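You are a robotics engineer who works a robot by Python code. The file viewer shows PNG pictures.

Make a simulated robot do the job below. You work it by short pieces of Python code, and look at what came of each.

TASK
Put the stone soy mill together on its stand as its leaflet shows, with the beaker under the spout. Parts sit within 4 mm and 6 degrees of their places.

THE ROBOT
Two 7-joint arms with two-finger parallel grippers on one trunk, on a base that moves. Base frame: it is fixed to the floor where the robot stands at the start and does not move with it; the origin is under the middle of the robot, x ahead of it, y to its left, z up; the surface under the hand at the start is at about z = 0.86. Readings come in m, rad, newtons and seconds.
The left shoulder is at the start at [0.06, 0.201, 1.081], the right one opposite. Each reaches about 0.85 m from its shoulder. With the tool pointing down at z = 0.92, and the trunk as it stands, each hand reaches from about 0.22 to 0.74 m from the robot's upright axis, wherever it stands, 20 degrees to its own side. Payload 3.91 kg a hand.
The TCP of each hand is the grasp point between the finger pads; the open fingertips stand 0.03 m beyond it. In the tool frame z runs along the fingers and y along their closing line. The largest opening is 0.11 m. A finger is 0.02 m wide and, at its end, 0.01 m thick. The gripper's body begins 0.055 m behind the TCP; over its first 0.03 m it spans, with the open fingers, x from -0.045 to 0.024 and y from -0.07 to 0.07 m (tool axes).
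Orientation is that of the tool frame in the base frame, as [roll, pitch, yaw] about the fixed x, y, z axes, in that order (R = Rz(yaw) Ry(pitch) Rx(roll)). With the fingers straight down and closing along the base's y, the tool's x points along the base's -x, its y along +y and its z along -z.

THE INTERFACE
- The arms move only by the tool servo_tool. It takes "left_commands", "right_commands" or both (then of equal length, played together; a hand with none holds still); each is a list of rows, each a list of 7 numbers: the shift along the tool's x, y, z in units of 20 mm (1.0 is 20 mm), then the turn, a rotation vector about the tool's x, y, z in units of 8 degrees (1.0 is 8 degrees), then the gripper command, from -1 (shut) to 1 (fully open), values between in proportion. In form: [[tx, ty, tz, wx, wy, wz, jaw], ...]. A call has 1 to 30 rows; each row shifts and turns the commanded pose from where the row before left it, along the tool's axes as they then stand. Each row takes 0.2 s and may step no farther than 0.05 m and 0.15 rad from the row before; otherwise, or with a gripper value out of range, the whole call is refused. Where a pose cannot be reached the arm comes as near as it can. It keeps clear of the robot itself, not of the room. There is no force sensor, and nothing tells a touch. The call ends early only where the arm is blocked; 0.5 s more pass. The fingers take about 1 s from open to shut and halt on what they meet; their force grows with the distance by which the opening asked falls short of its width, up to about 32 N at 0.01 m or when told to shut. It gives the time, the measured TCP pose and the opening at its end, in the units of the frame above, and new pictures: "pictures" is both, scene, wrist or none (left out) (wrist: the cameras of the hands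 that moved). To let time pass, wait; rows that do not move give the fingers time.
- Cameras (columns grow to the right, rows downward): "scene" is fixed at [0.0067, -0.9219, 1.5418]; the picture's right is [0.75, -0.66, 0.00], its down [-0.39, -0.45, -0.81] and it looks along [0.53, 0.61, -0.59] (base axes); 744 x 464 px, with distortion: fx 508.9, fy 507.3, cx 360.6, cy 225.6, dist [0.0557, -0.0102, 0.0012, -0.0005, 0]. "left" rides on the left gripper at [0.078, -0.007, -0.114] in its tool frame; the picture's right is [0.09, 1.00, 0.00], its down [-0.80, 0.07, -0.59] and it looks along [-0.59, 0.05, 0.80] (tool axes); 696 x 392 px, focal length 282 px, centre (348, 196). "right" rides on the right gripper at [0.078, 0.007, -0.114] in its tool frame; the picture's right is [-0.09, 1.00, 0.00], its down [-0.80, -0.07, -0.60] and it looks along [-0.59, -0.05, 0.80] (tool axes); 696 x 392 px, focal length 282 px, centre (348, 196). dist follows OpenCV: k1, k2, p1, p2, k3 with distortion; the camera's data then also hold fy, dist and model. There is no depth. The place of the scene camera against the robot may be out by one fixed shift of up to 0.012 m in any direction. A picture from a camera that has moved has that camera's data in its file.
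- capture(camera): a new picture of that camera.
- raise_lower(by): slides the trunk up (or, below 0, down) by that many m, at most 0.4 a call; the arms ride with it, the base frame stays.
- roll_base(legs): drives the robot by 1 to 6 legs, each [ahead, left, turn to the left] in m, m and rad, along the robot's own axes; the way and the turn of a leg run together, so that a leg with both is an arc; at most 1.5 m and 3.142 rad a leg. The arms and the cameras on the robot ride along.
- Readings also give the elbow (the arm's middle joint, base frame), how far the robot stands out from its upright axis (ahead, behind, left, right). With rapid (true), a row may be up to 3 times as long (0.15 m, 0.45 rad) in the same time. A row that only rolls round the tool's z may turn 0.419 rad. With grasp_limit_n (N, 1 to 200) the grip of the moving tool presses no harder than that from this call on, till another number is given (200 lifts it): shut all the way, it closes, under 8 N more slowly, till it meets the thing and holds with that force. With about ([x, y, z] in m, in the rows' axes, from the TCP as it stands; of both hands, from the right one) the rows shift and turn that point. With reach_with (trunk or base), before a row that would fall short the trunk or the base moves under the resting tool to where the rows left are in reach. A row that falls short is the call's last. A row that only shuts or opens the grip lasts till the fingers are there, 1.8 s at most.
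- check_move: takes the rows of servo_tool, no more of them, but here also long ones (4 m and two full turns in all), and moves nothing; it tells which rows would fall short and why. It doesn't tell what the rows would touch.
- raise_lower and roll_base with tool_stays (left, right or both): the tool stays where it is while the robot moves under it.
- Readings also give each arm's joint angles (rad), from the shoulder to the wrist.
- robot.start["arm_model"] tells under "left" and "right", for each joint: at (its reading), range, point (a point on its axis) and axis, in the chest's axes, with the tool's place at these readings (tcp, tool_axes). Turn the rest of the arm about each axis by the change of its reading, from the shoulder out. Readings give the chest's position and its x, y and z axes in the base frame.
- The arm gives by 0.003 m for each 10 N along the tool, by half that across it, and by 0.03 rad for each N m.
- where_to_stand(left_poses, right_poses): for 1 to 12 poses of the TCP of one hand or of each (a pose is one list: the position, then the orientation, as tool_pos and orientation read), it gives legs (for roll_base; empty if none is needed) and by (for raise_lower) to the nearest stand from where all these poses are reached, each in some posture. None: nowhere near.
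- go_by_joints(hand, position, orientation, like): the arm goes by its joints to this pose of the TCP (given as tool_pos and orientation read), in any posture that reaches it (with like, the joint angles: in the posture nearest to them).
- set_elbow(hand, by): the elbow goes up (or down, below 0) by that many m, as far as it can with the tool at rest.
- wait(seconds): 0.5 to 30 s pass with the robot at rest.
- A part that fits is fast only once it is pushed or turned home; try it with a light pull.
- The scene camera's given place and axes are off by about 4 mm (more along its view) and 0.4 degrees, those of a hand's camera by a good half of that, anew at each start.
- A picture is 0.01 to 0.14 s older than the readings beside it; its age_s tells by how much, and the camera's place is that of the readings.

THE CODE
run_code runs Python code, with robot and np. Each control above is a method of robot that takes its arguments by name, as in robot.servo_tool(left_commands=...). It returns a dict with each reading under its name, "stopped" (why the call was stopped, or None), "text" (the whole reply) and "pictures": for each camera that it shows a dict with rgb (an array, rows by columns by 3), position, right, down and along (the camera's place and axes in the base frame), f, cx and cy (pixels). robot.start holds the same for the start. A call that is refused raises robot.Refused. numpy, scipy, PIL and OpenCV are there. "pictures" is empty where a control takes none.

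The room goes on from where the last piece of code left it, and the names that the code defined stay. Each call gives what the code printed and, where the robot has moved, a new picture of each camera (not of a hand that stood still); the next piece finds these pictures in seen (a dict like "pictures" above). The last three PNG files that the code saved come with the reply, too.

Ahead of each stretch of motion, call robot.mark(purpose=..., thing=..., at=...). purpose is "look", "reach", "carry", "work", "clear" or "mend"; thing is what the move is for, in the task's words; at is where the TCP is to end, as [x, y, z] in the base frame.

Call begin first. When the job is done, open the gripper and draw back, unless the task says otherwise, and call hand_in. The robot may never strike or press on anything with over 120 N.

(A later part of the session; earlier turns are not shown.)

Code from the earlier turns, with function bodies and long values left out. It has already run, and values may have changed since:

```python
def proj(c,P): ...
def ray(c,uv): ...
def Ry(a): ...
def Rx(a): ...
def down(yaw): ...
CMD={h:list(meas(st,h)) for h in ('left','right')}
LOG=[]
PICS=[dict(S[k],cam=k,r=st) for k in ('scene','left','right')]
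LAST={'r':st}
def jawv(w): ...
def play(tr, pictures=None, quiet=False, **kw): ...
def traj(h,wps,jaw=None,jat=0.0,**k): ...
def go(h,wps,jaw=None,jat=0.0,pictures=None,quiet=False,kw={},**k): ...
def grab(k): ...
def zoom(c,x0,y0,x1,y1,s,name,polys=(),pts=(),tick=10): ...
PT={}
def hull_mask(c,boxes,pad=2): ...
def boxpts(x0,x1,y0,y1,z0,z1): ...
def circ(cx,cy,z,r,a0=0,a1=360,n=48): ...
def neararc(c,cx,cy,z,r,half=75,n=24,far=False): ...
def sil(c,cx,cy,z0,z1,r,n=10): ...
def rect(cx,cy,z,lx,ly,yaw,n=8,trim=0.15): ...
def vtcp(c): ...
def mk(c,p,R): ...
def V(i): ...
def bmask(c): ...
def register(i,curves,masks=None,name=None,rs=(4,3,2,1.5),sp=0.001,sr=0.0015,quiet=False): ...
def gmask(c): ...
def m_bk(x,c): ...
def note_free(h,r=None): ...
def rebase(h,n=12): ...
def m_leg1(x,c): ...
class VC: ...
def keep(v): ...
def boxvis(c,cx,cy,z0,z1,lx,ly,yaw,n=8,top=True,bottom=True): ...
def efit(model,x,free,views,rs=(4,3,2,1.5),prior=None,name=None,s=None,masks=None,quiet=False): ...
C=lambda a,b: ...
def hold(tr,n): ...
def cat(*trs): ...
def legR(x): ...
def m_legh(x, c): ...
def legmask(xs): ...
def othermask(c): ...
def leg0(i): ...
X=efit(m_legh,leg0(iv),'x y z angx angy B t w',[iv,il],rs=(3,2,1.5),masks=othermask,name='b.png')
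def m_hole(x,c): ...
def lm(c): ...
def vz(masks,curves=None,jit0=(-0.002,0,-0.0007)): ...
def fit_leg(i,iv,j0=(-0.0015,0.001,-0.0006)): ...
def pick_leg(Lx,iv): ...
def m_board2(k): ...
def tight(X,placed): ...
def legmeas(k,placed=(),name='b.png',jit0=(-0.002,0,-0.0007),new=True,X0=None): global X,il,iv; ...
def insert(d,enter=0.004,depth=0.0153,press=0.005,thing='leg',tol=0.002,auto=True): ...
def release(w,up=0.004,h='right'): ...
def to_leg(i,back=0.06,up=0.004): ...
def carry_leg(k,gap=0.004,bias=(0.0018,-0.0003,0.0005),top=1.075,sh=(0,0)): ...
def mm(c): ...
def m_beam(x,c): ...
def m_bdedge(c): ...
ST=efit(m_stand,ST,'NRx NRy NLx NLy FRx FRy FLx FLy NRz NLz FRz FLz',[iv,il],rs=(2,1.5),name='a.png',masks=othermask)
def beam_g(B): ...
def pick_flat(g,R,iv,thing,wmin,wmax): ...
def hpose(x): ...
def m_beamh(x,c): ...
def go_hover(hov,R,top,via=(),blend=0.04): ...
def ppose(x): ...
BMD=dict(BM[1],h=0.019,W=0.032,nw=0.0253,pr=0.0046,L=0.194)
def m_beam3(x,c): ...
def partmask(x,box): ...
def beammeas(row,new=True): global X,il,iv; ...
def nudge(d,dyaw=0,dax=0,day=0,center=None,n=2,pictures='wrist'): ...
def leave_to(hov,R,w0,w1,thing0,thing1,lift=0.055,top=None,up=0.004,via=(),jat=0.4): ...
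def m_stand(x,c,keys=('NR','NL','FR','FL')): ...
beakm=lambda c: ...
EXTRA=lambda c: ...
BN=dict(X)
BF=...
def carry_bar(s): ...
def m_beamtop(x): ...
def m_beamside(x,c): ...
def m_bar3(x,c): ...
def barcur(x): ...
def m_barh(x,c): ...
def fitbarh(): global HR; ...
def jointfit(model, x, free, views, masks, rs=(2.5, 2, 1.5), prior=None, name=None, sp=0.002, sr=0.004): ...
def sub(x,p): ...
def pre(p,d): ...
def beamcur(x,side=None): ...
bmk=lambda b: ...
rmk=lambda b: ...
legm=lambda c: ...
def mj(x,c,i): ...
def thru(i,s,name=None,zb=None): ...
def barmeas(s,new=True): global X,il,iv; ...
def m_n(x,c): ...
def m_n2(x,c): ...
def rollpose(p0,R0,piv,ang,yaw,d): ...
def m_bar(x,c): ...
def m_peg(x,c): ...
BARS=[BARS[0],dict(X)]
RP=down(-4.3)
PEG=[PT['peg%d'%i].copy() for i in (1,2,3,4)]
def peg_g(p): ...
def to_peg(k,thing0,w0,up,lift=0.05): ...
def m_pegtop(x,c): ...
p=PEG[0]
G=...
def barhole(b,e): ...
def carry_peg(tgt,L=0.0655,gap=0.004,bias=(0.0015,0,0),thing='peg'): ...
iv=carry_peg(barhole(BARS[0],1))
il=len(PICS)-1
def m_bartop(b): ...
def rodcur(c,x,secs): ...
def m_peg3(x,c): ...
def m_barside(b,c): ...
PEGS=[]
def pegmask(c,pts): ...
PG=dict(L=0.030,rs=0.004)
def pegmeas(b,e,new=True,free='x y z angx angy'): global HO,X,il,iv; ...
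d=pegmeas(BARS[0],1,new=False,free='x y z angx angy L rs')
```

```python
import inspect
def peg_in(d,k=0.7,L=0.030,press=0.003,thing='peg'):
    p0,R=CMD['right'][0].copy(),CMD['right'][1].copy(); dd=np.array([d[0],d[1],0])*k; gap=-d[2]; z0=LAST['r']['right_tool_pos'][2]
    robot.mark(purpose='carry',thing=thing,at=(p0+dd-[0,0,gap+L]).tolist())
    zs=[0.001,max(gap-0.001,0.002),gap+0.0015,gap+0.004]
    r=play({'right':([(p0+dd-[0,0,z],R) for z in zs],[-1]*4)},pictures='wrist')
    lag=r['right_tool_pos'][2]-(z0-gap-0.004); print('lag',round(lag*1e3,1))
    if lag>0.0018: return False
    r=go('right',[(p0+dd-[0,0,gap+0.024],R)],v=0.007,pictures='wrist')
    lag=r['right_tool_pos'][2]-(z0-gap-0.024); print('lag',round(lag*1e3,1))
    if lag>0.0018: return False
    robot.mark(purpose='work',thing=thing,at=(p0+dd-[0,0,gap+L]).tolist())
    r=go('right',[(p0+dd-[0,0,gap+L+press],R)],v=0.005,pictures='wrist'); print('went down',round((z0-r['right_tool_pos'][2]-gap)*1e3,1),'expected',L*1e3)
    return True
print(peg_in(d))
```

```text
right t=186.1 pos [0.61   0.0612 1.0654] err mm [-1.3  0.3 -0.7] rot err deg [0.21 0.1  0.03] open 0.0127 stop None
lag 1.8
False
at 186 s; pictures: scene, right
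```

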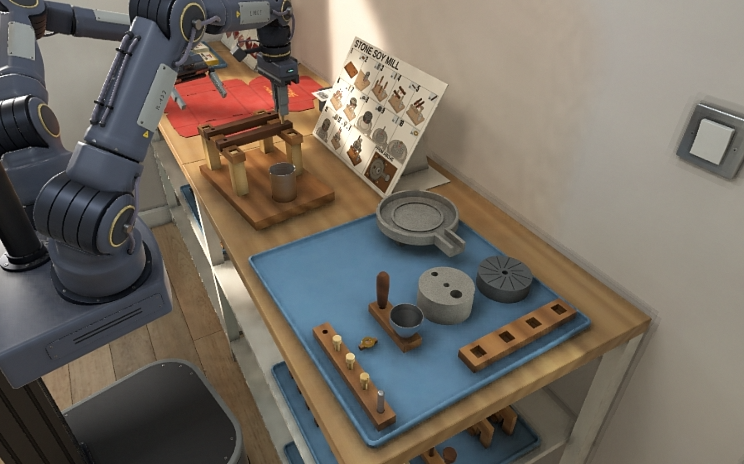

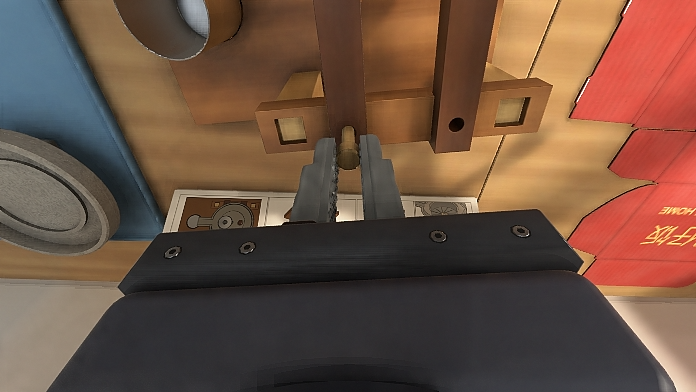

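```python
iv=len(PICS)-1; print(PICS[iv]['cam']); grab('left'); il=len(PICS)-1
for r,c in LOG[-3:]: print(r['right_tool_pos'],c['right'][0])
zoom(PICS[iv],310,100,390,180,10,'a.png')
PICS[il]['jit']=PICS[91]['jit'].copy()
u=proj(V(il),barhole(BARS[0],1)[None])[0]; print(u)
zoom(PICS[il],int(u[0])-40,int(u[1])-30,int(u[0])+40,int(u[1])+50,10,'b.png')
```

```text
right
[0.3434, -0.4423, 0.9289] [ 0.3443 -0.4427  0.9298]
[0.6102, 0.0594, 1.0744] [0.6111 0.0605 1.0769]
[0.61, 0.0612, 1.0654] [0.6113 0.0609 1.0661]
[374.8757 187.8148]
at 186 s; pictures: a.png, b.png
```

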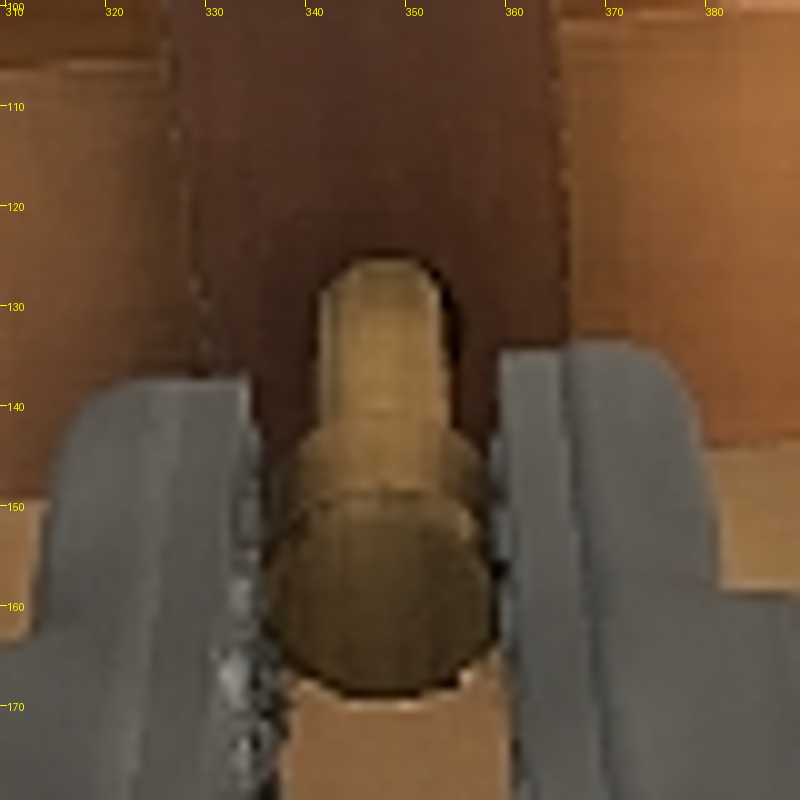

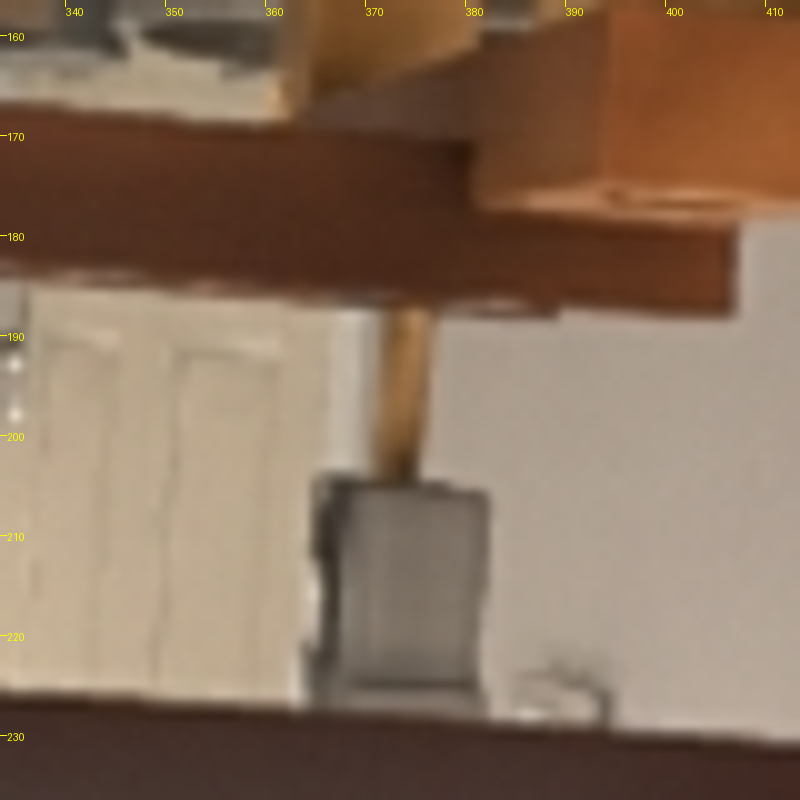

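```python
p0,R=CMD['right'][0].copy(),CMD['right'][1].copy(); zm=1.0744-0.00684   # reading with the tip at the mouth
offz=-0.0015
robot.mark(purpose='carry',thing='peg',at=[p0[0],p0[1],zm-0.03])
r=go('right',[(np.r_[p0[:2],zm-0.024-offz],R)],v=0.007,pictures='wrist')
dep=zm-r['right_tool_pos'][2]; print('depth',dep)
if dep>0.0215:
    robot.mark(purpose='work',thing='peg',at=[p0[0],p0[1],zm-0.03])
    r=go('right',[(np.r_[p0[:2],zm-0.030-0.003-offz],R)],v=0.005,pictures='wrist'); print('depth',zm-r['right_tool_pos'][2])
iv=len(PICS)-1;grab('left'); il=len(PICS)-1
zoom(PICS[iv],310,100,390,180,10,'a.png');zoom(PICS[il],int(u[0])-40,int(u[1])-30,int(u[0])+40,int(u[1])+50,10,'b.png')
```

```text
right t=187.3 pos [0.6095 0.061  1.048 ] err mm [-1.8  0.1  2.9] rot err deg [ 0.3  -0.31 -0.03] open 0.0127 stop None
depth 0.019560000000000022
at 187 s; pictures: scene, right, a.png, b.png
```

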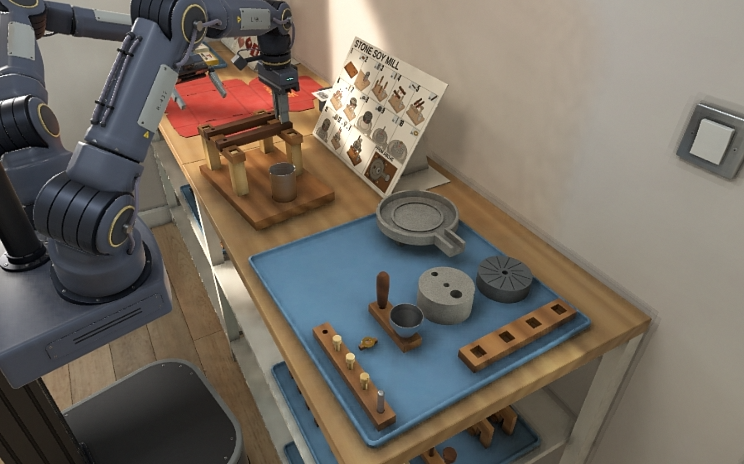

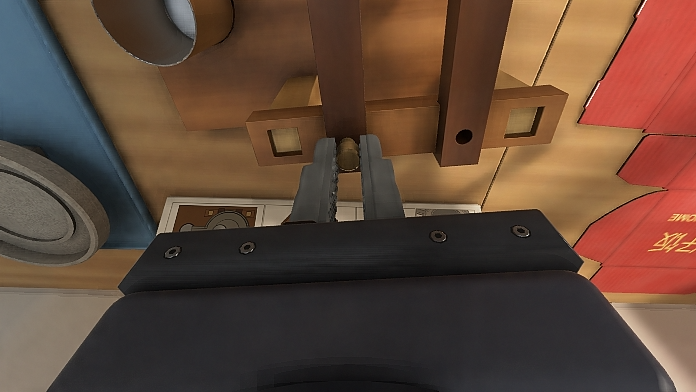

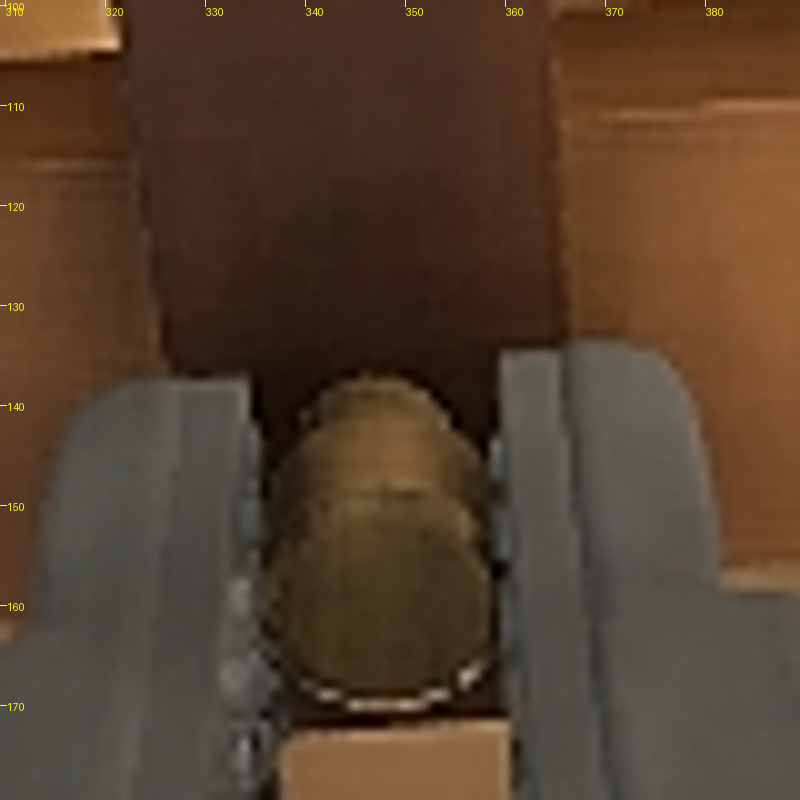

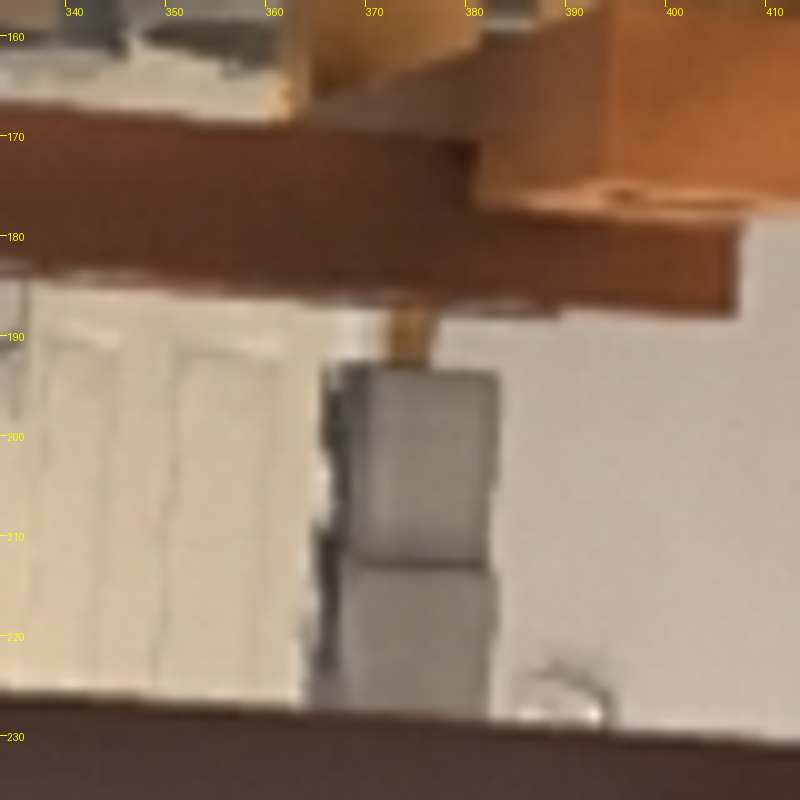

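```python
print(BF,BN,PG)
for k in range(len(PICS)):
    c=PICS[k]
    if c['cam']=='right' and k>60:
        print(k,vtcp(V(k))[0].round(4),end=' | ')
```

```text
{'x': np.float64(0.6124735579290486), 'y': np.float64(0.09508461359942916), 'z': 0.9956, 'yaw': np.float64(-4.830879026181865), 'angx': 0, 'angy': 0} {'x': np.float64(0.4626897749607521), 'y': np.float64(0.10614274060299182), 'z': 0.9956, 'yaw': np.float64(-4.142058713639766), 'angx': 0, 'angy': 0} {'L': 0.03, 'rs': 0.004}
62 [ 0.5663 -0.1427  1.0563] | 64 [0.6142 0.0755 1.0283] | 66 [0.6106 0.0772 1.0273] | 68 [0.6123 0.0772 1.0258] | 70 [0.6119 0.0781 1.0189] | 72 [0.612  0.0782 1.0079] | 74 [ 0.4722 -0.3317  0.9411] | 75 [0.4628 0.088  1.0266] | 77 [0.4612 0.0882 1.0262] | 79 [0.4613 0.0879 1.0206] | 81 [0.4616 0.088  1.0074] | 83 [ 0.4155 -0.324   0.9399] | 84 [0.5138 0.0669 1.0307] | 86 [0.5168 0.0666 1.0305] | 88 [0.517  0.0669 1.0285] | 90 [0.5174 0.0675 1.0287] | 92 [0.5163 0.0667 1.0289] | 93 [0.5169 0.067  1.03  ] | 94 [0.5173 0.0671 1.0287] | 96 [0.517  0.0653 1.028 ] | 98 [0.5169 0.0649 1.0266] | 99 [0.5166 0.0661 1.0207] | 101 [0.5181 0.0663 1.0203] | 102 [0.518  0.0669 1.021 ] | 103 [0.5171 0.0674 1.0206] | 104 [ 0.3651 -0.313   0.941 ] | 106 [0.5204 0.135  1.0323] | 107 [0.521  0.1353 1.0256] | 108 [0.5205 0.1364 1.0206] | 109 [ 0.3432 -0.4432  0.9597] | 110 [0.6078 0.0598 1.0752] | 112 [0.6094 0.0608 1.0658] | 114 [0.6096 0.0611 1.0483] |
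at 187 s; pictures: none, as the robot has not moved
```

```python
print(BMD)
iv=114; il=115
def pgm(c,pad=3):
    p,R=vtcp(V(iv)); q=p+R@[0,0,0.061]
    return hull_mask(c,[np.r_[circ(q[0],q[1],1.0074,0.005,n=12),circ(q[0],q[1],q[2]+0.03,0.0072,n=12),circ(q[0],q[1],q[2]+0.04,0.0072,n=12)]],pad)
PICS[iv]['jit']=np.array([-0.0015,0,0.0005,0,0,0])
register(iv,lambda c:m_bartop(BARS[0])+m_bartop(BARS[1])+m_beamtop(BF),pgm,sp=0.002,sr=0.002,rs=(5,3,2,1.5),name='a.png')
def barm(c): return hull_mask(c,[boxpts(b['x'],b['y'],0.987,1.0074,0.024,0.19,b['yaw']) for b in BARS],2)
```

```text
{'x': np.float64(0.5317345140183011), 'y': np.float64(-0.32419532096493686), 'z': np.float64(0.884267200768989), 'yaw': np.float64(-9.851367194809315), 'L': 0.194, 'W': 0.032, 'nw': 0.0253, 'nd': np.float64(0.007860486865321323), 'h': 0.019, 'pr': 0.0048}
reg 114 right [-2.1 -0.6 -0.9] [ 0.49 -0.26 -0.39] sd [0.1  0.07 0.1 ] n 291 mad 0.31
at 187 s; pictures: a.png
```

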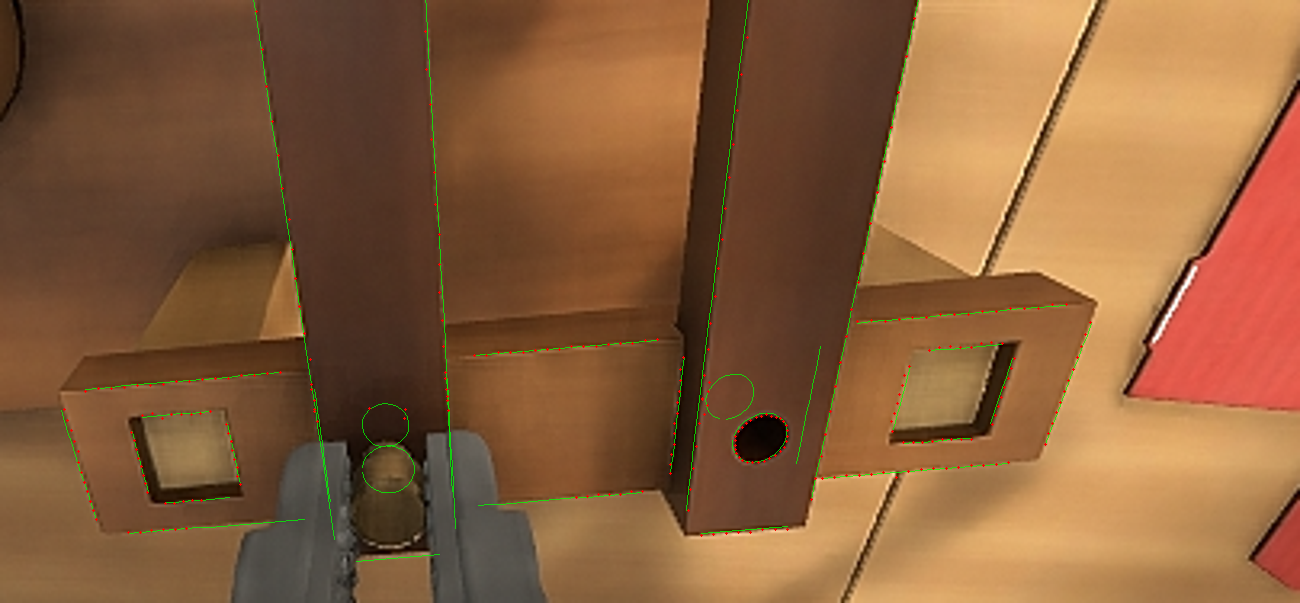

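```python
def barbox(b):
    o,R=ppose(b); return o+boxpts(-0.012,0.012,-0.095,0.095,-0.02,0)@R.T
def barm(c,pad=2): return hull_mask(c,[barbox(b) for b in BARS],pad)
def m_beamtop2(x,c=None):
    o,R=ppose(x); cur=beamcur(BMD); keep=[cu for cu in cur if abs(cu[:,2]).max()<1e-6 and not (abs(abs(cu[:,1]).mean()-0.035)<0.014 and np.ptp(cu[:,1])<1e-6)]
    return [o+p@R.T for p in keep]
PICS[il]['jit']=PICS[91]['jit'].copy()
register(il,lambda c:m_bdedge(c)+m_stand(ST,c)+m_beamside(BN,c)+m_beamside(BF,c)+m_barside(BARS[1],c),othermask,sp=0.002,sr=0.003,rs=(2,1.5))
for k in (110,112,114):
    PICS[k]['jit']=np.array([-0.0015,0,0.0005,0,0,0]); iv=k
    register(k,lambda c:m_bartop(BARS[0])+m_bartop(BARS[1])+m_beamtop2(BF),pgm,sp=0.002,sr=0.002,rs=(5,3,2,1.5))
    bf=efit(m_beamtop2,BF,'x y yaw',[k],masks=lambda c:barm(c)|pgm(c),rs=(2,1.5),name='a.png')
    b0=efit(lambda x,c:m_bartop(x),BARS[0],'x y yaw',[k],masks=lambda c:pgm(c,1),rs=(2,1.5),name='b.png')
    b1=efit(lambda x,c:m_bartop(x),BARS[1],'x y yaw',[k],masks=pgm,rs=(2,1.5))
    o,R=ppose(bf); print('  beam holes',o+R@[0,-0.035,0],o+R@[0,0.035,0],'bar holes',barhole(b0,1),barhole(b1,1),'tcp',vtcp(V(k))[0], 'tip',vtcp(V(k))[0]+vtcp(V(k))[1]@[0,0,0.061])
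print(X)
```

```text
reg 115 left [ 1.1  2.2 -2.6] [-0.18 -0.23 -0.09] sd [0.15 0.16 0.14] n 560 mad 0.29
reg 110 right [-2.7 -0.2  0.1] [ 0.43 -0.25 -0.49] sd [0.16 0.11 0.15] n 279 mad 0.3
x=0.6124(0.03) y=0.0948(0.06) yaw=-4.7568(0.03) | n [172] mad [0.28]
x=0.5350(99.73) y=0.0660(7.23) yaw=-94.2811(0.17) | n [31] mad [0.35]
x=0.5406(0.06) y=0.1355(0.14) yaw=-94.5885(0.12) | n [73] mad [0.21]
  beam holes [0.6095 0.06   0.9956] [0.6153 0.1297 0.9956] bar holes [0.6098 0.0604 1.0074] [0.6154 0.1295 1.0074] tcp [0.6077 0.0598 1.0752] tip [0.608  0.0605 1.0142]
reg 112 right [-1.7 -1.2 -0.6] [ 0.42 -0.26 -0.51] sd [0.13 0.09 0.12] n 275 mad 0.29
x=0.6124(0.03) y=0.0949(0.07) yaw=-4.7592(0.03) | n [172] mad [0.24]
x=0.5294(0.50) y=0.0666(0.13) yaw=-94.5303(0.16) | n [35] mad [0.31]
x=0.5406(0.06) y=0.1354(0.12) yaw=-94.5287(0.11) | n [74] mad [0.16]
  beam holes [0.6095 0.06   0.9956] [0.6153 0.1297 0.9956] bar holes [0.6042 0.0607 1.0074] [0.6154 0.1295 1.0074] tcp [0.6077 0.0595 1.0652] tip [0.6079 0.0602 1.0042]
reg 114 right [-2.1 -0.7 -0.9] [ 0.51 -0.23 -0.39] sd [0.1  0.07 0.1 ] n 263 mad 0.31
x=0.6124(0.03) y=0.0949(0.05) yaw=-4.7676(0.03) | n [160] mad [0.22]
x=0.5338(0.14) y=0.0663(0.12) yaw=-94.5034(0.17) | n [31] mad [0.24]
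x=0.5407(0.07) y=0.1350(0.14) yaw=-94.1940(0.12) | n [74] mad [0.27]
  beam holes [0.6095 0.0601 0.9956] [0.6153 0.1298 0.9956] bar holes [0.6086 0.0604 1.0074] [0.6155 0.1295 1.0074] tcp [0.6075 0.0603 1.0474] tip [0.6081 0.0613 0.9864]
{'x': np.float64(0.6087420709157499), 'y': np.float64(0.0600647793025583), 'z': np.float64(1.0142430740477013), 'angx': np.float64(-0.4254320221358246), 'angy': np.float64(-0.22164431267053625), 'L': np.float64(0.029354353186944), 'rs': np.float64(0.00404071930668879)}
at 187 s; pictures: a.png, b.png
```

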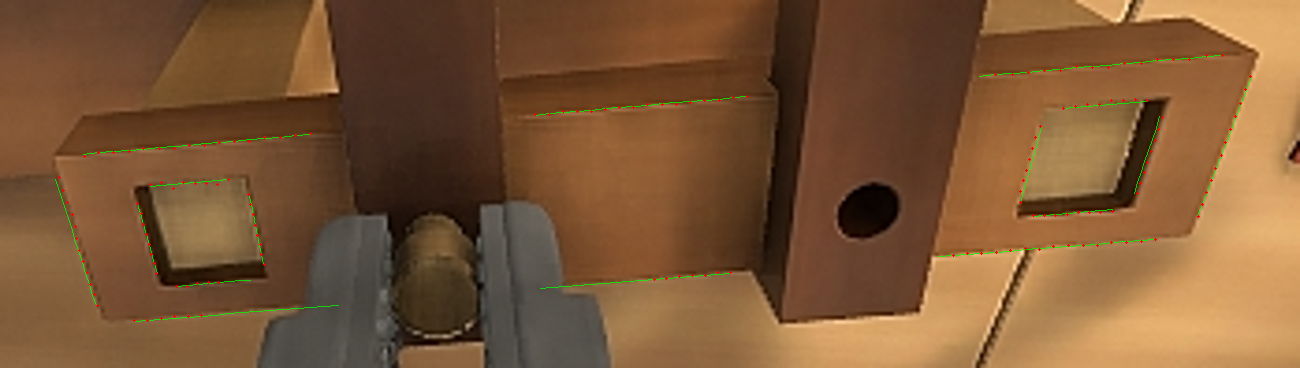

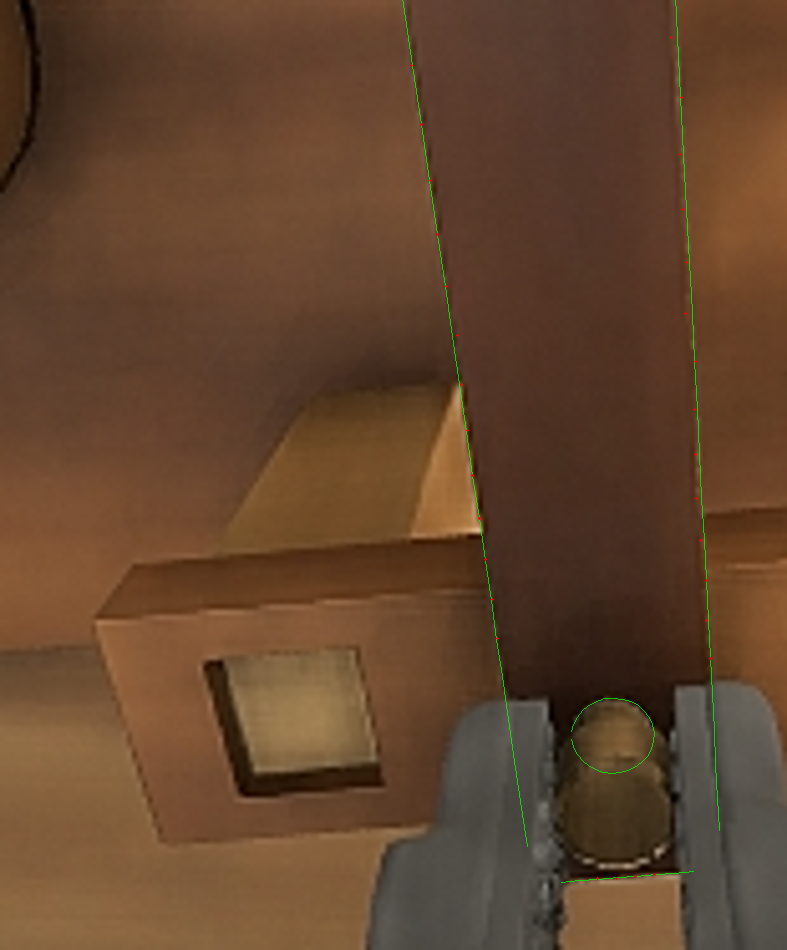

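```python
p0,R=CMD['right'][0].copy(),CMD['right'][1].copy(); dd=np.array([0.0009,-0.0008,0])
robot.mark(purpose='work',thing='peg',at=[p0[0],p0[1],zm-0.03])
q=p0+dd
ps=[np.r_[p0[:2],1.0495],np.r_[q[:2],1.0502],np.r_[q[:2],1.049],np.r_[q[:2],1.047],np.r_[q[:2],1.0445]]
r=play({'right':([(p,R) for p in ps],[-1]*len(ps))},pictures='wrist')
dep=zm-r['right_tool_pos'][2]; print('depth',dep)
if dep>0.0215:
    r=go('right',[(np.r_[q[:2],zm-0.030-0.003-offz],R)],v=0.005,pictures='wrist'); print('depth',zm-r['right_tool_pos'][2])
iv=len(PICS)-1;grab('left'); il=len(PICS)-1
zoom(PICS[iv],310,100,390,180,10,'a.png');zoom(PICS[il],int(u[0])-40,int(u[1])-30,int(u[0])+40,int(u[1])+50,10,'b.png')
```

```text
right t=188.6 pos [0.6101 0.0605 1.0444] err mm [-2.1  0.4 -0.1] rot err deg [ 0.21  0.04 -0.09] open 0.0127 stop None
depth 0.02316000000000007
right t=189.4 pos [0.6096 0.0595 1.0405] err mm [-2.6 -0.6  4.4] rot err deg [ 0.1   0.05 -0.09] open 0.0127 stop None
depth 0.027060000000000084
at 189 s; pictures: scene, right, a.png, b.png
```

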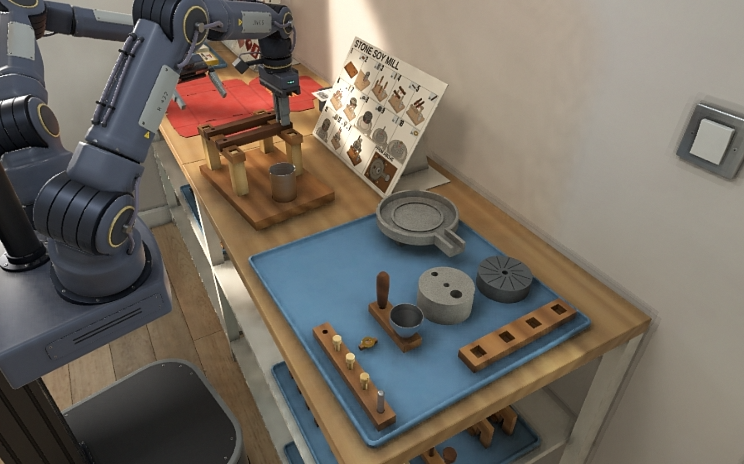

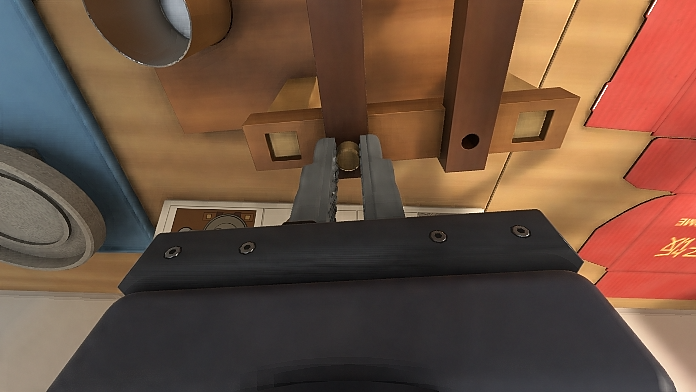

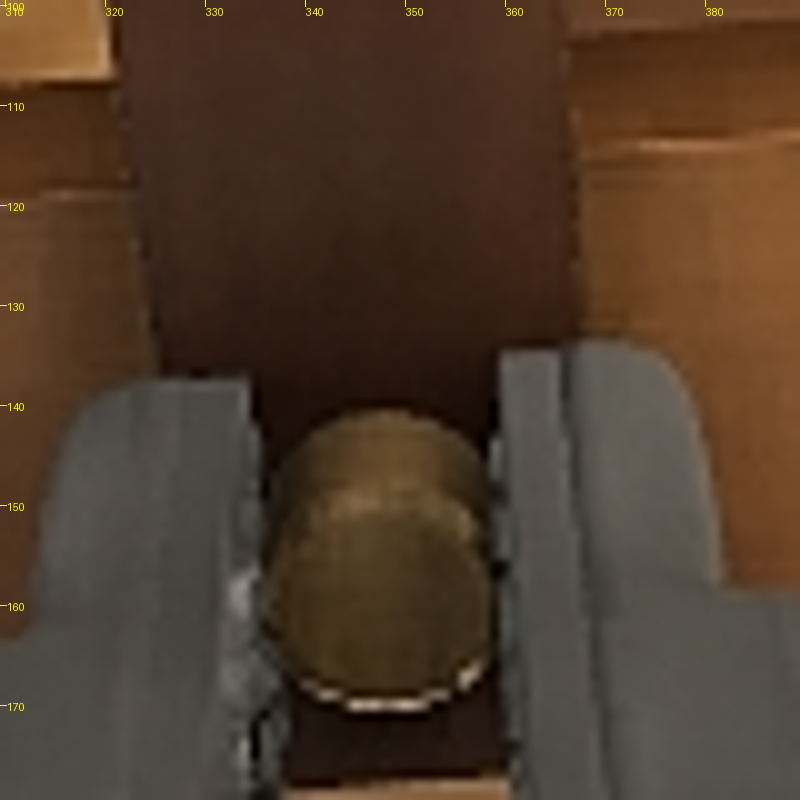

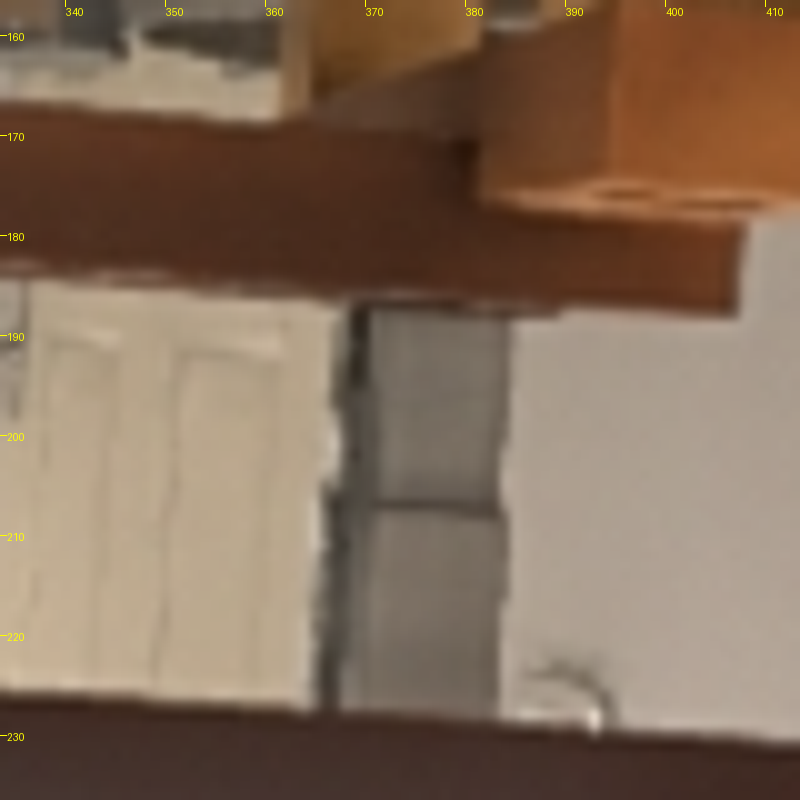

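```python
print(iv,il)
for k,vv in ((115,192.7),(113,204.5)):
    PICS[k]['jit']=PICS[115]['jit'].copy(); c=V(k); dr=ray(c,np.array([374,vv])); dr=np.ravel(dr)
    t=(0.0605+0.016-c['position'][1])/dr[1]; print(k,'fingertip',c['position']+t*dr, 'tcp vis',vtcp(V(k-1))[0])
PICS[iv]['jit']=np.array([-0.0015,0,0.0005,0,0,0])
register(iv,lambda c:m_bartop(BARS[0])+m_bartop(BARS[1])+m_beamtop2(BF),pgm,sp=0.002,sr=0.002,rs=(5,3,2,1.5))
print(vtcp(V(iv))[0])
def m_head(x,c): return [circ(x['x'],x['y'],x['z'],0.0066,-70,70,24),neararc(c,x['x'],x['y'],x['z']-x['hh'],x['rh'],60,14)]
for k in (110,112,114,iv):
    p,R=vtcp(V(k)); q=p+R@[0,0,0.0215]
    H=efit(m_head,dict(x=q[0]+0.0007,y=q[1],z=q[2],hh=0.010,rh=0.0071),'y z',[k],rs=(2,1.5),name='a.png'); print(k,'head top below tcp',p[2]-H['z'])
```

```text
117 118
115 fingertip [0.6058 0.0765 1.0155] tcp vis [0.6075 0.0603 1.0474]
113 fingertip [0.6074 0.0765 1.0329] tcp vis [0.6077 0.0595 1.0652]
reg 117 right [-1.5  0.1 -1.2] [ 0.31 -0.23 -0.37] sd [0.09 0.06 0.09] n 264 mad 0.33
[0.6088 0.06   1.0393]
y=0.0603(0.18) z=1.0539(0.13) | n [20] mad [0.21]
110 head top below tcp 0.021284420540259807
y=0.0599(0.22) z=1.0437(0.14) | n [20] mad [0.26]
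112 head top below tcp 0.021413500912445427
y=0.0606(0.17) z=1.0257(0.12) | n [20] mad [0.11]
114 head top below tcp 0.021723133012414353
y=0.0603(0.15) z=1.0191(0.10) | n [19] mad [0.12]
117 head top below tcp 0.020207328455622564
at 189 s; pictures: a.png
```

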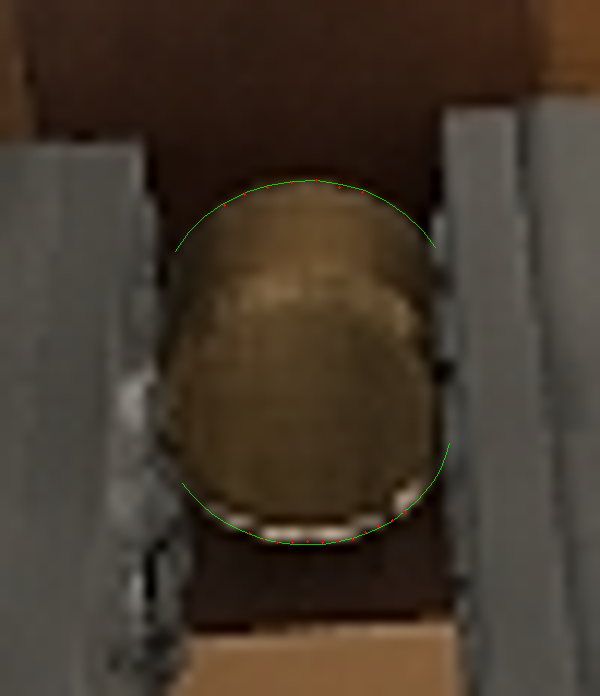

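```python
robot.mark(purpose='clear',thing='peg',at=(CMD['right'][0]+[0,0,0.03]).tolist())
p0,R0=CMD['right'][0].copy(),CMD['right'][1].copy()
r=play({'right':([(p0+[-0.0007,0,0.004],R0)]*2,[-1,jawv(0.031)])},quiet=True)
r=go('right',[(p0+[-0.0007,0,0.030],R0)],v=0.012,pictures='wrist'); iv=len(PICS)-1; grab('left'); il=len(PICS)-1
zoom(PICS[iv],310,90,390,170,10,'a.png');zoom(PICS[il],int(u[0])-40,int(u[1])-30,int(u[0])+40,int(u[1])+50,10,'b.png')
PICS[iv]['jit']=np.array([-0.0015,0,0.0005,0,0,0]); PICS[il]['jit']=PICS[115]['jit'].copy()
hp=np.array([0.6095,0.0601,1.0074])
register(iv,lambda c:m_bartop(BARS[0])+m_bartop(BARS[1])+m_beamtop2(BF),lambda c:pegmask(c,[hp]),sp=0.002,sr=0.002,rs=(5,3,2,1.5))
register(il,lambda c:m_bdedge(c)+m_stand(ST,c)+m_beamside(BN,c)+m_beamside(BF,c)+m_barside(BARS[1],c),othermask,sp=0.002,sr=0.003,rs=(2,1.5))
def m_head2(x,c):
    if c['cam']=='right': return m_head(x,c)
    return sil(c,x['x'],x['y'],x['z']-x['hh']+0.002,x['z']-0.001,x['rh'],8)+[neararc(c,x['x'],x['y'],x['z'],0.0066,60,10,far=c['position'][2]>x['z'])]
H=efit(m_head2,dict(x=hp[0],y=hp[1],z=1.018,hh=0.010,rh=0.0071),'x y z',[iv,il],rs=(2,1.5),name='c.png')
```

```text
right t=191.4 pos [0.6105 0.0592 1.0652] err mm [-1.  -0.9 -0.9] rot err deg [0.05 0.17 0.03] open 0.0308 stop None
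reg 119 right [-1.7 -0.4 -0.2] [ 0.46 -0.26 -0.38] sd [0.13 0.1  0.12] n 275 mad 0.33
reg 120 left [ 1.   2.2 -2.6] [-0.16 -0.27 -0.1 ] sd [0.15 0.16 0.13] n 559 mad 0.28
x=0.6098(0.12) y=0.0607(0.07) z=1.0179(0.25) | n [38, 26] mad [0.07, 0.18]
at 191 s; pictures: scene, right, a.png, b.png, c.png
```

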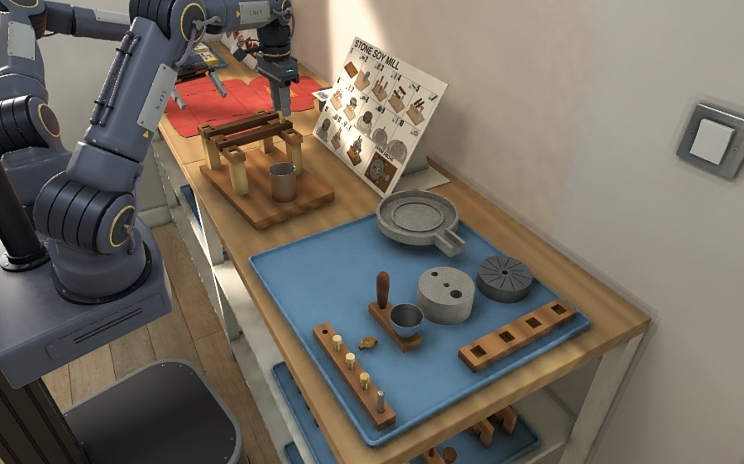

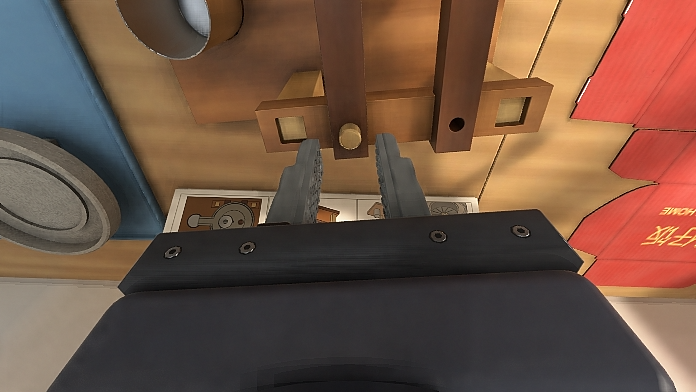

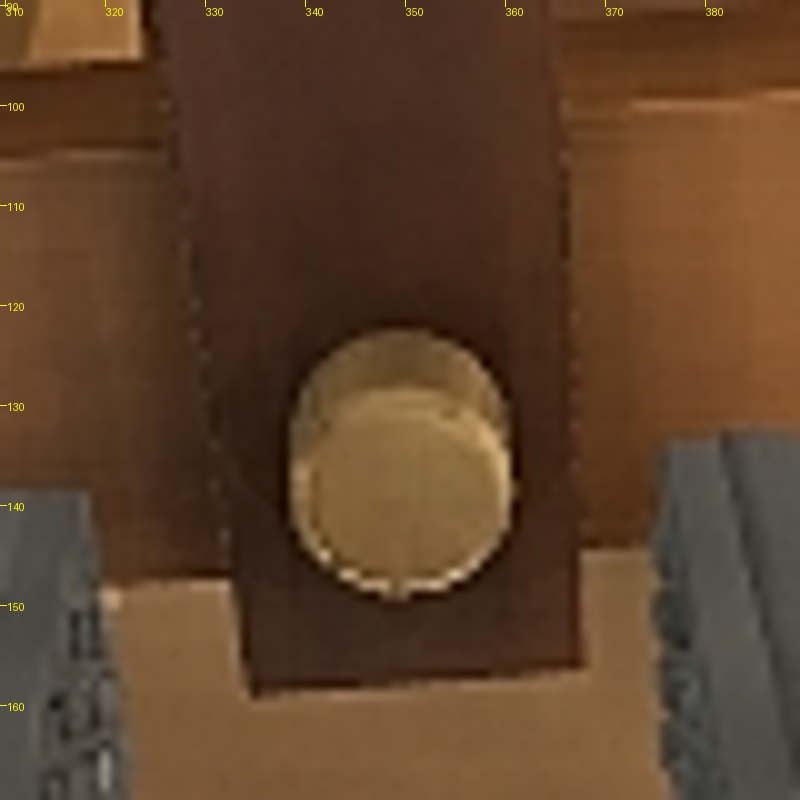

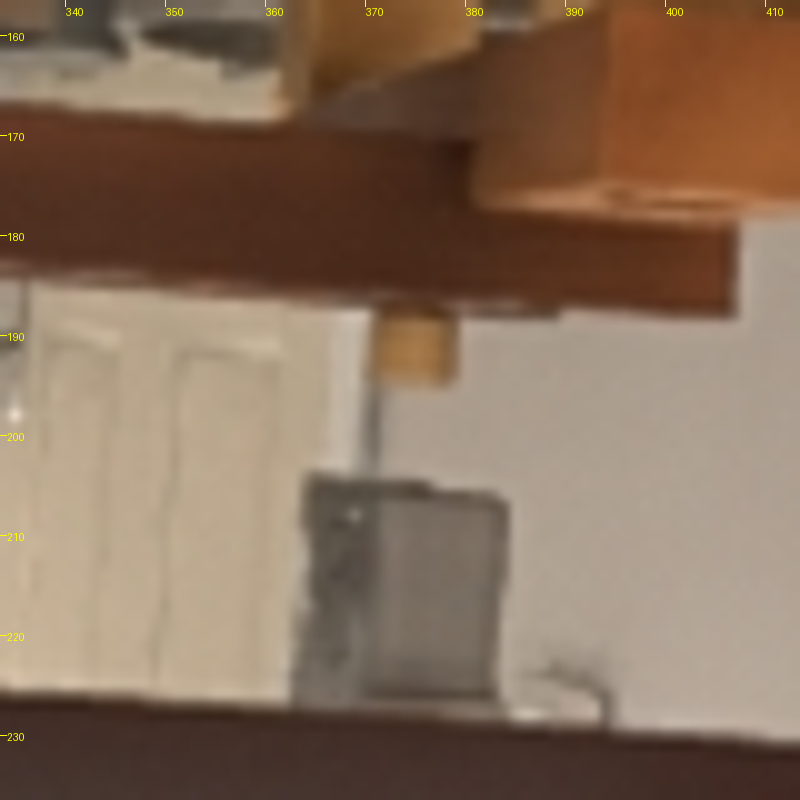

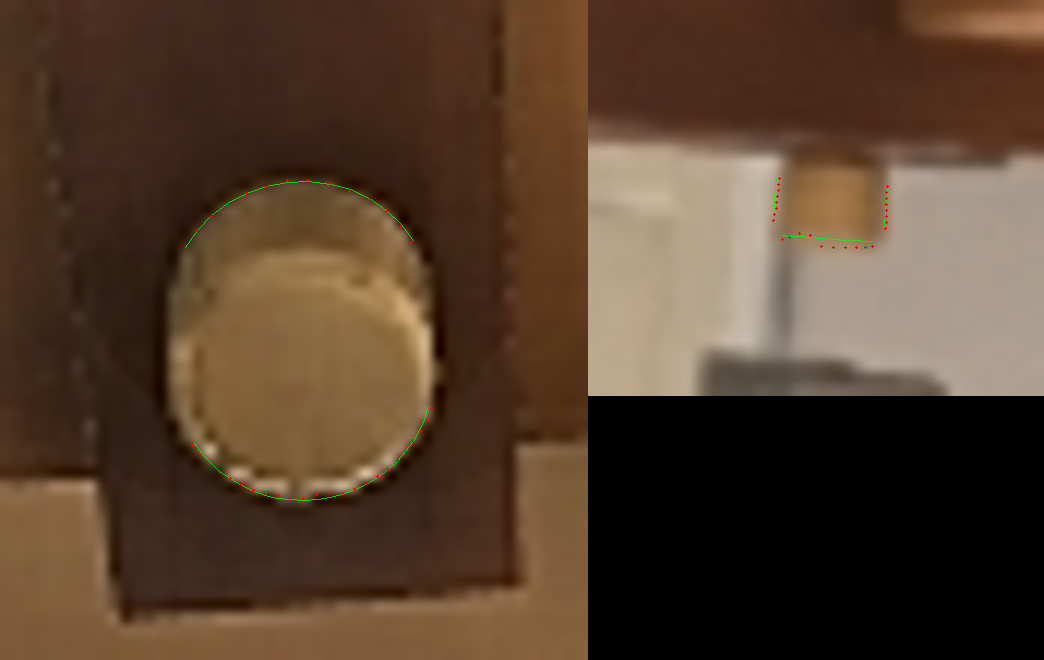

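```python
PEGS.append(np.array([H['x'],H['y'],1.0074]))
b0=efit(lambda x,c:m_bartop(x),BARS[0],'x y yaw',[iv],masks=lambda c:pegmask(c,PEGS),rs=(2,1.5))
b1=efit(lambda x,c:m_bartop(x),BARS[1],'x y yaw',[iv],rs=(2,1.5))
def peg_g(p): return np.array([p[0],p[1],p[2]+0.0245])
hov=peg_g(PEG[1])+[0,0,0.03]; p0,R0=CMD['right'][0].copy(),CMD['right'][1].copy()
robot.mark(purpose='reach',thing='peg',at=hov.tolist())
r=go('right',[(p0+[0,0,0.025],R0),([0.43,-0.17,1.07],RP),(np.r_[hov[:2],hov[2]+0.05],RP),(hov,RP)],blend=[0.02,0.08,0.05],pictures='wrist'); note_free('right')
iv=len(PICS)-1; PICS[iv]['jit']=np.zeros(6)
G=efit(m_pegtop,dict(x=PEG[1][0],y=PEG[1][1],z=PEG[1][2],rh=0.0071,hh=0.010,rs=0.004),'x y z',[iv],prior={'z':0.0005},name='a.png')
```

```text
x=0.5341(0.11) y=0.0663(0.09) yaw=-94.5739(0.14) | n [44] mad [0.31]
x=0.5408(0.06) y=0.1350(0.13) yaw=-94.2545(0.11) | n [74] mad [0.18]
right t=196.2 pos [ 0.3372 -0.4844  0.9618] err mm [ 1.2  1.1 -1.3] rot err deg [0.05 0.17 0.03] open 0.0308 stop None
x=0.3359(0.20) y=-0.4851(0.06) z=0.9086(0.43) | n [62] mad [0.17]
at 196 s; pictures: scene, right, a.png
```

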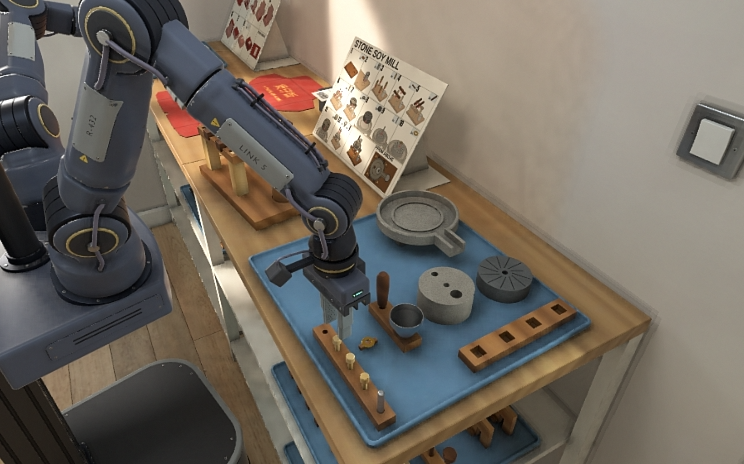

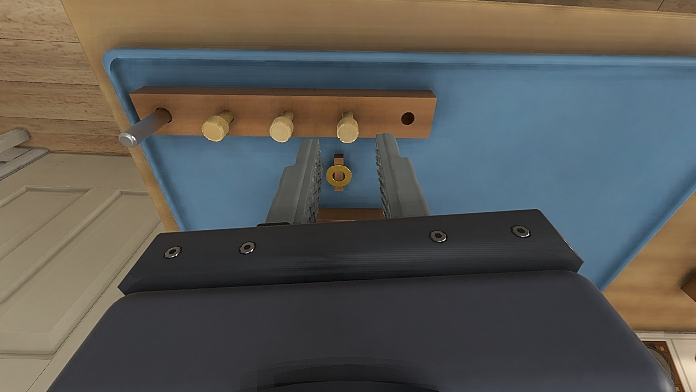

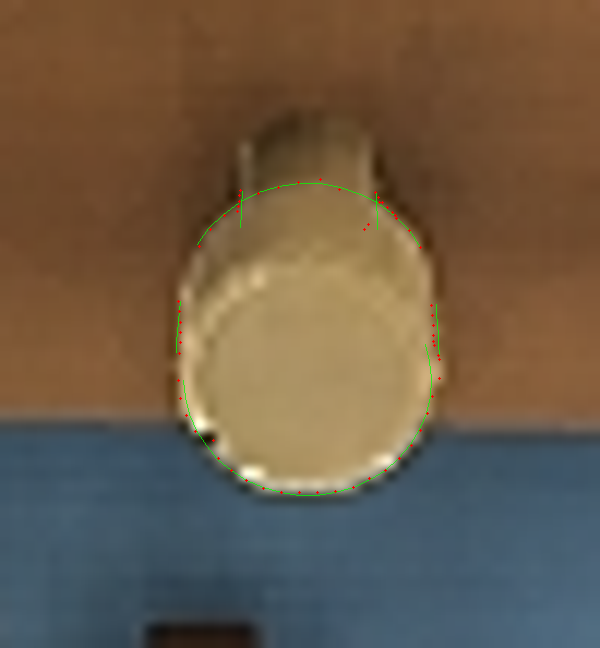

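```python
BARS[0].update(x=0.5341,y=0.0663,yaw=-94.45); BARS[1].update(x=0.5407,y=0.1351,yaw=-94.3); BF.update(x=0.6124,y=0.0949,yaw=-4.76)
def beamhole(bm,s): o,R=ppose(bm); return o+R@[0,s*0.035,0]
pick_flat(peg_g([G['x'],G['y'],G['z']]),RP,iv,'peg',0.009,0.016)
tgt=barhole(BARS[0],-1); tgt[:2]=(tgt[:2]+beamhole(BN,-1)[:2])/2
iv=carry_peg(tgt,L=0.0645,gap=0.005,bias=(0.0018,0,0))
def pegmeas2(bi,e,new=True,hoff=0.0645):
    global iv,il,X,HO,BMF
    b=BARS[bi]
    if new: iv=len(PICS)-1; assert PICS[iv]['cam']=='right'; grab('left'); il=len(PICS)-1
    PICS[iv]['jit']=np.array([-0.0015,0,0.0,0,0,0]); PICS[il]['jit']=PICS[115]['jit'].copy()
    def X0():
        p,R=vtcp(V(iv)); q=p+R@[0,0,hoff]; return dict(x=q[0]+0.0005,y=q[1],z=q[2],angx=0,angy=0,**PG)
    def pm(c,pad=3):
        q=X0(); return hull_mask(c,[np.r_[circ(q['x'],q['y'],q['z'],0.0042,n=12),circ(q['x'],q['y'],q['z']+0.04,0.005,n=12)]],pad)|pegmask(c,PEGS)
    bm_=BF if e>0 else BN
    register(iv,lambda c:m_bartop(BARS[0])+m_bartop(BARS[1])+m_beamtop2(bm_),pm,sp=0.002,sr=0.002,rs=(5,3,2,1.5))
    register(il,lambda c:m_bdedge(c)+m_stand(ST,c)+m_beamside(BN,c)+m_beamside(BF,c)+m_barside(BARS[1],c),othermask,sp=0.002,sr=0.003,rs=(2,1.5))
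    BMF=efit(m_beamtop2,bm_,'x y yaw',[iv],masks=lambda c:barm(c)|pm(c),rs=(2,1.5),name='c.png')
    X=efit(m_peg3,X0(),'x y z angx angy',[iv,il],rs=(3,2,1.5),name='b.png',prior={'angx':0.7,'angy':1.0})
    t=barhole(b,e)
    def pm2(c): return hull_mask(c,[np.r_[circ(X['x'],X['y'],X['z'],0.004,n=12),circ(X['x'],X['y'],X['z']+0.04,0.004,n=12)]],1)
    HO=efit(lambda x,c:[circ(x['x'],x['y'],t[2],0.0048,n=60)],dict(x=t[0],y=t[1]),'x y',[iv],rs=(2,1.5),masks=pm2,prior={'x':0.0005,'y':0.0005},name='a.png')
    P=np.array([X['x'],X['y'],X['z']]); d=np.array([HO['x'],HO['y'],t[2]])-P; p=vtcp(V(iv))[0]; d2=beamhole(BMF,-1 if bi==0 else 1)-P
    print('hole vs model',((np.array([HO['x'],HO['y']])-t[:2])*1e3).round(2),'inhand',((P-p)*1e3).round(1),'TO BAR HOLE',(d*1e3).round(2),'TO BEAM HOLE',(d2[:2]*1e3).round(2))
    return d,d2
d,d2=pegmeas2(0,-1)
```

```text
off [-0.0002 -0.0007  0.0007]
right t=198.3 pos [ 0.3366 -0.4859  0.932 ] err mm [ 0.9 -0.  -1.8] rot err deg [0.05 0.17 0.08] open 0.0127 stop None
right t=203.3 pos [0.4609 0.0731 1.076 ] err mm [-0.6  1.4 -0.9] rot err deg [0.04 0.11 0.08] open 0.0127 stop None
reg 122 right [-1.8 -0.5  0.2] [ 0.16  0.04 -0.07] sd [0.14 0.15 0.13] n 276 mad 0.25
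reg 123 left [ 1.2  2.1 -2.5] [-0.23 -0.22 -0.12] sd [0.15 0.15 0.14] n 561 mad 0.28
x=0.4627(0.03) y=0.1061(0.06) yaw=-4.1766(0.03) | n [173] mad [0.22]
x=0.4597(0.09) y=0.0725(0.08) z=1.0106(0.12) angx=0.0417(0.36) angy=1.7912(0.18) | n [57, 46] mad [0.18, 0.14]
x=0.4594(0.06) y=0.0717(0.06) | n [31] mad [0.06]
hole vs model [ 0.12 -0.4 ] inhand [  0.6   0.  -65.5] TO BAR HOLE [-0.27 -0.77 -3.18] TO BEAM HOLE [ 0.47 -1.31]
at 203 s; pictures: scene, right, c.png, b.png, a.png
```

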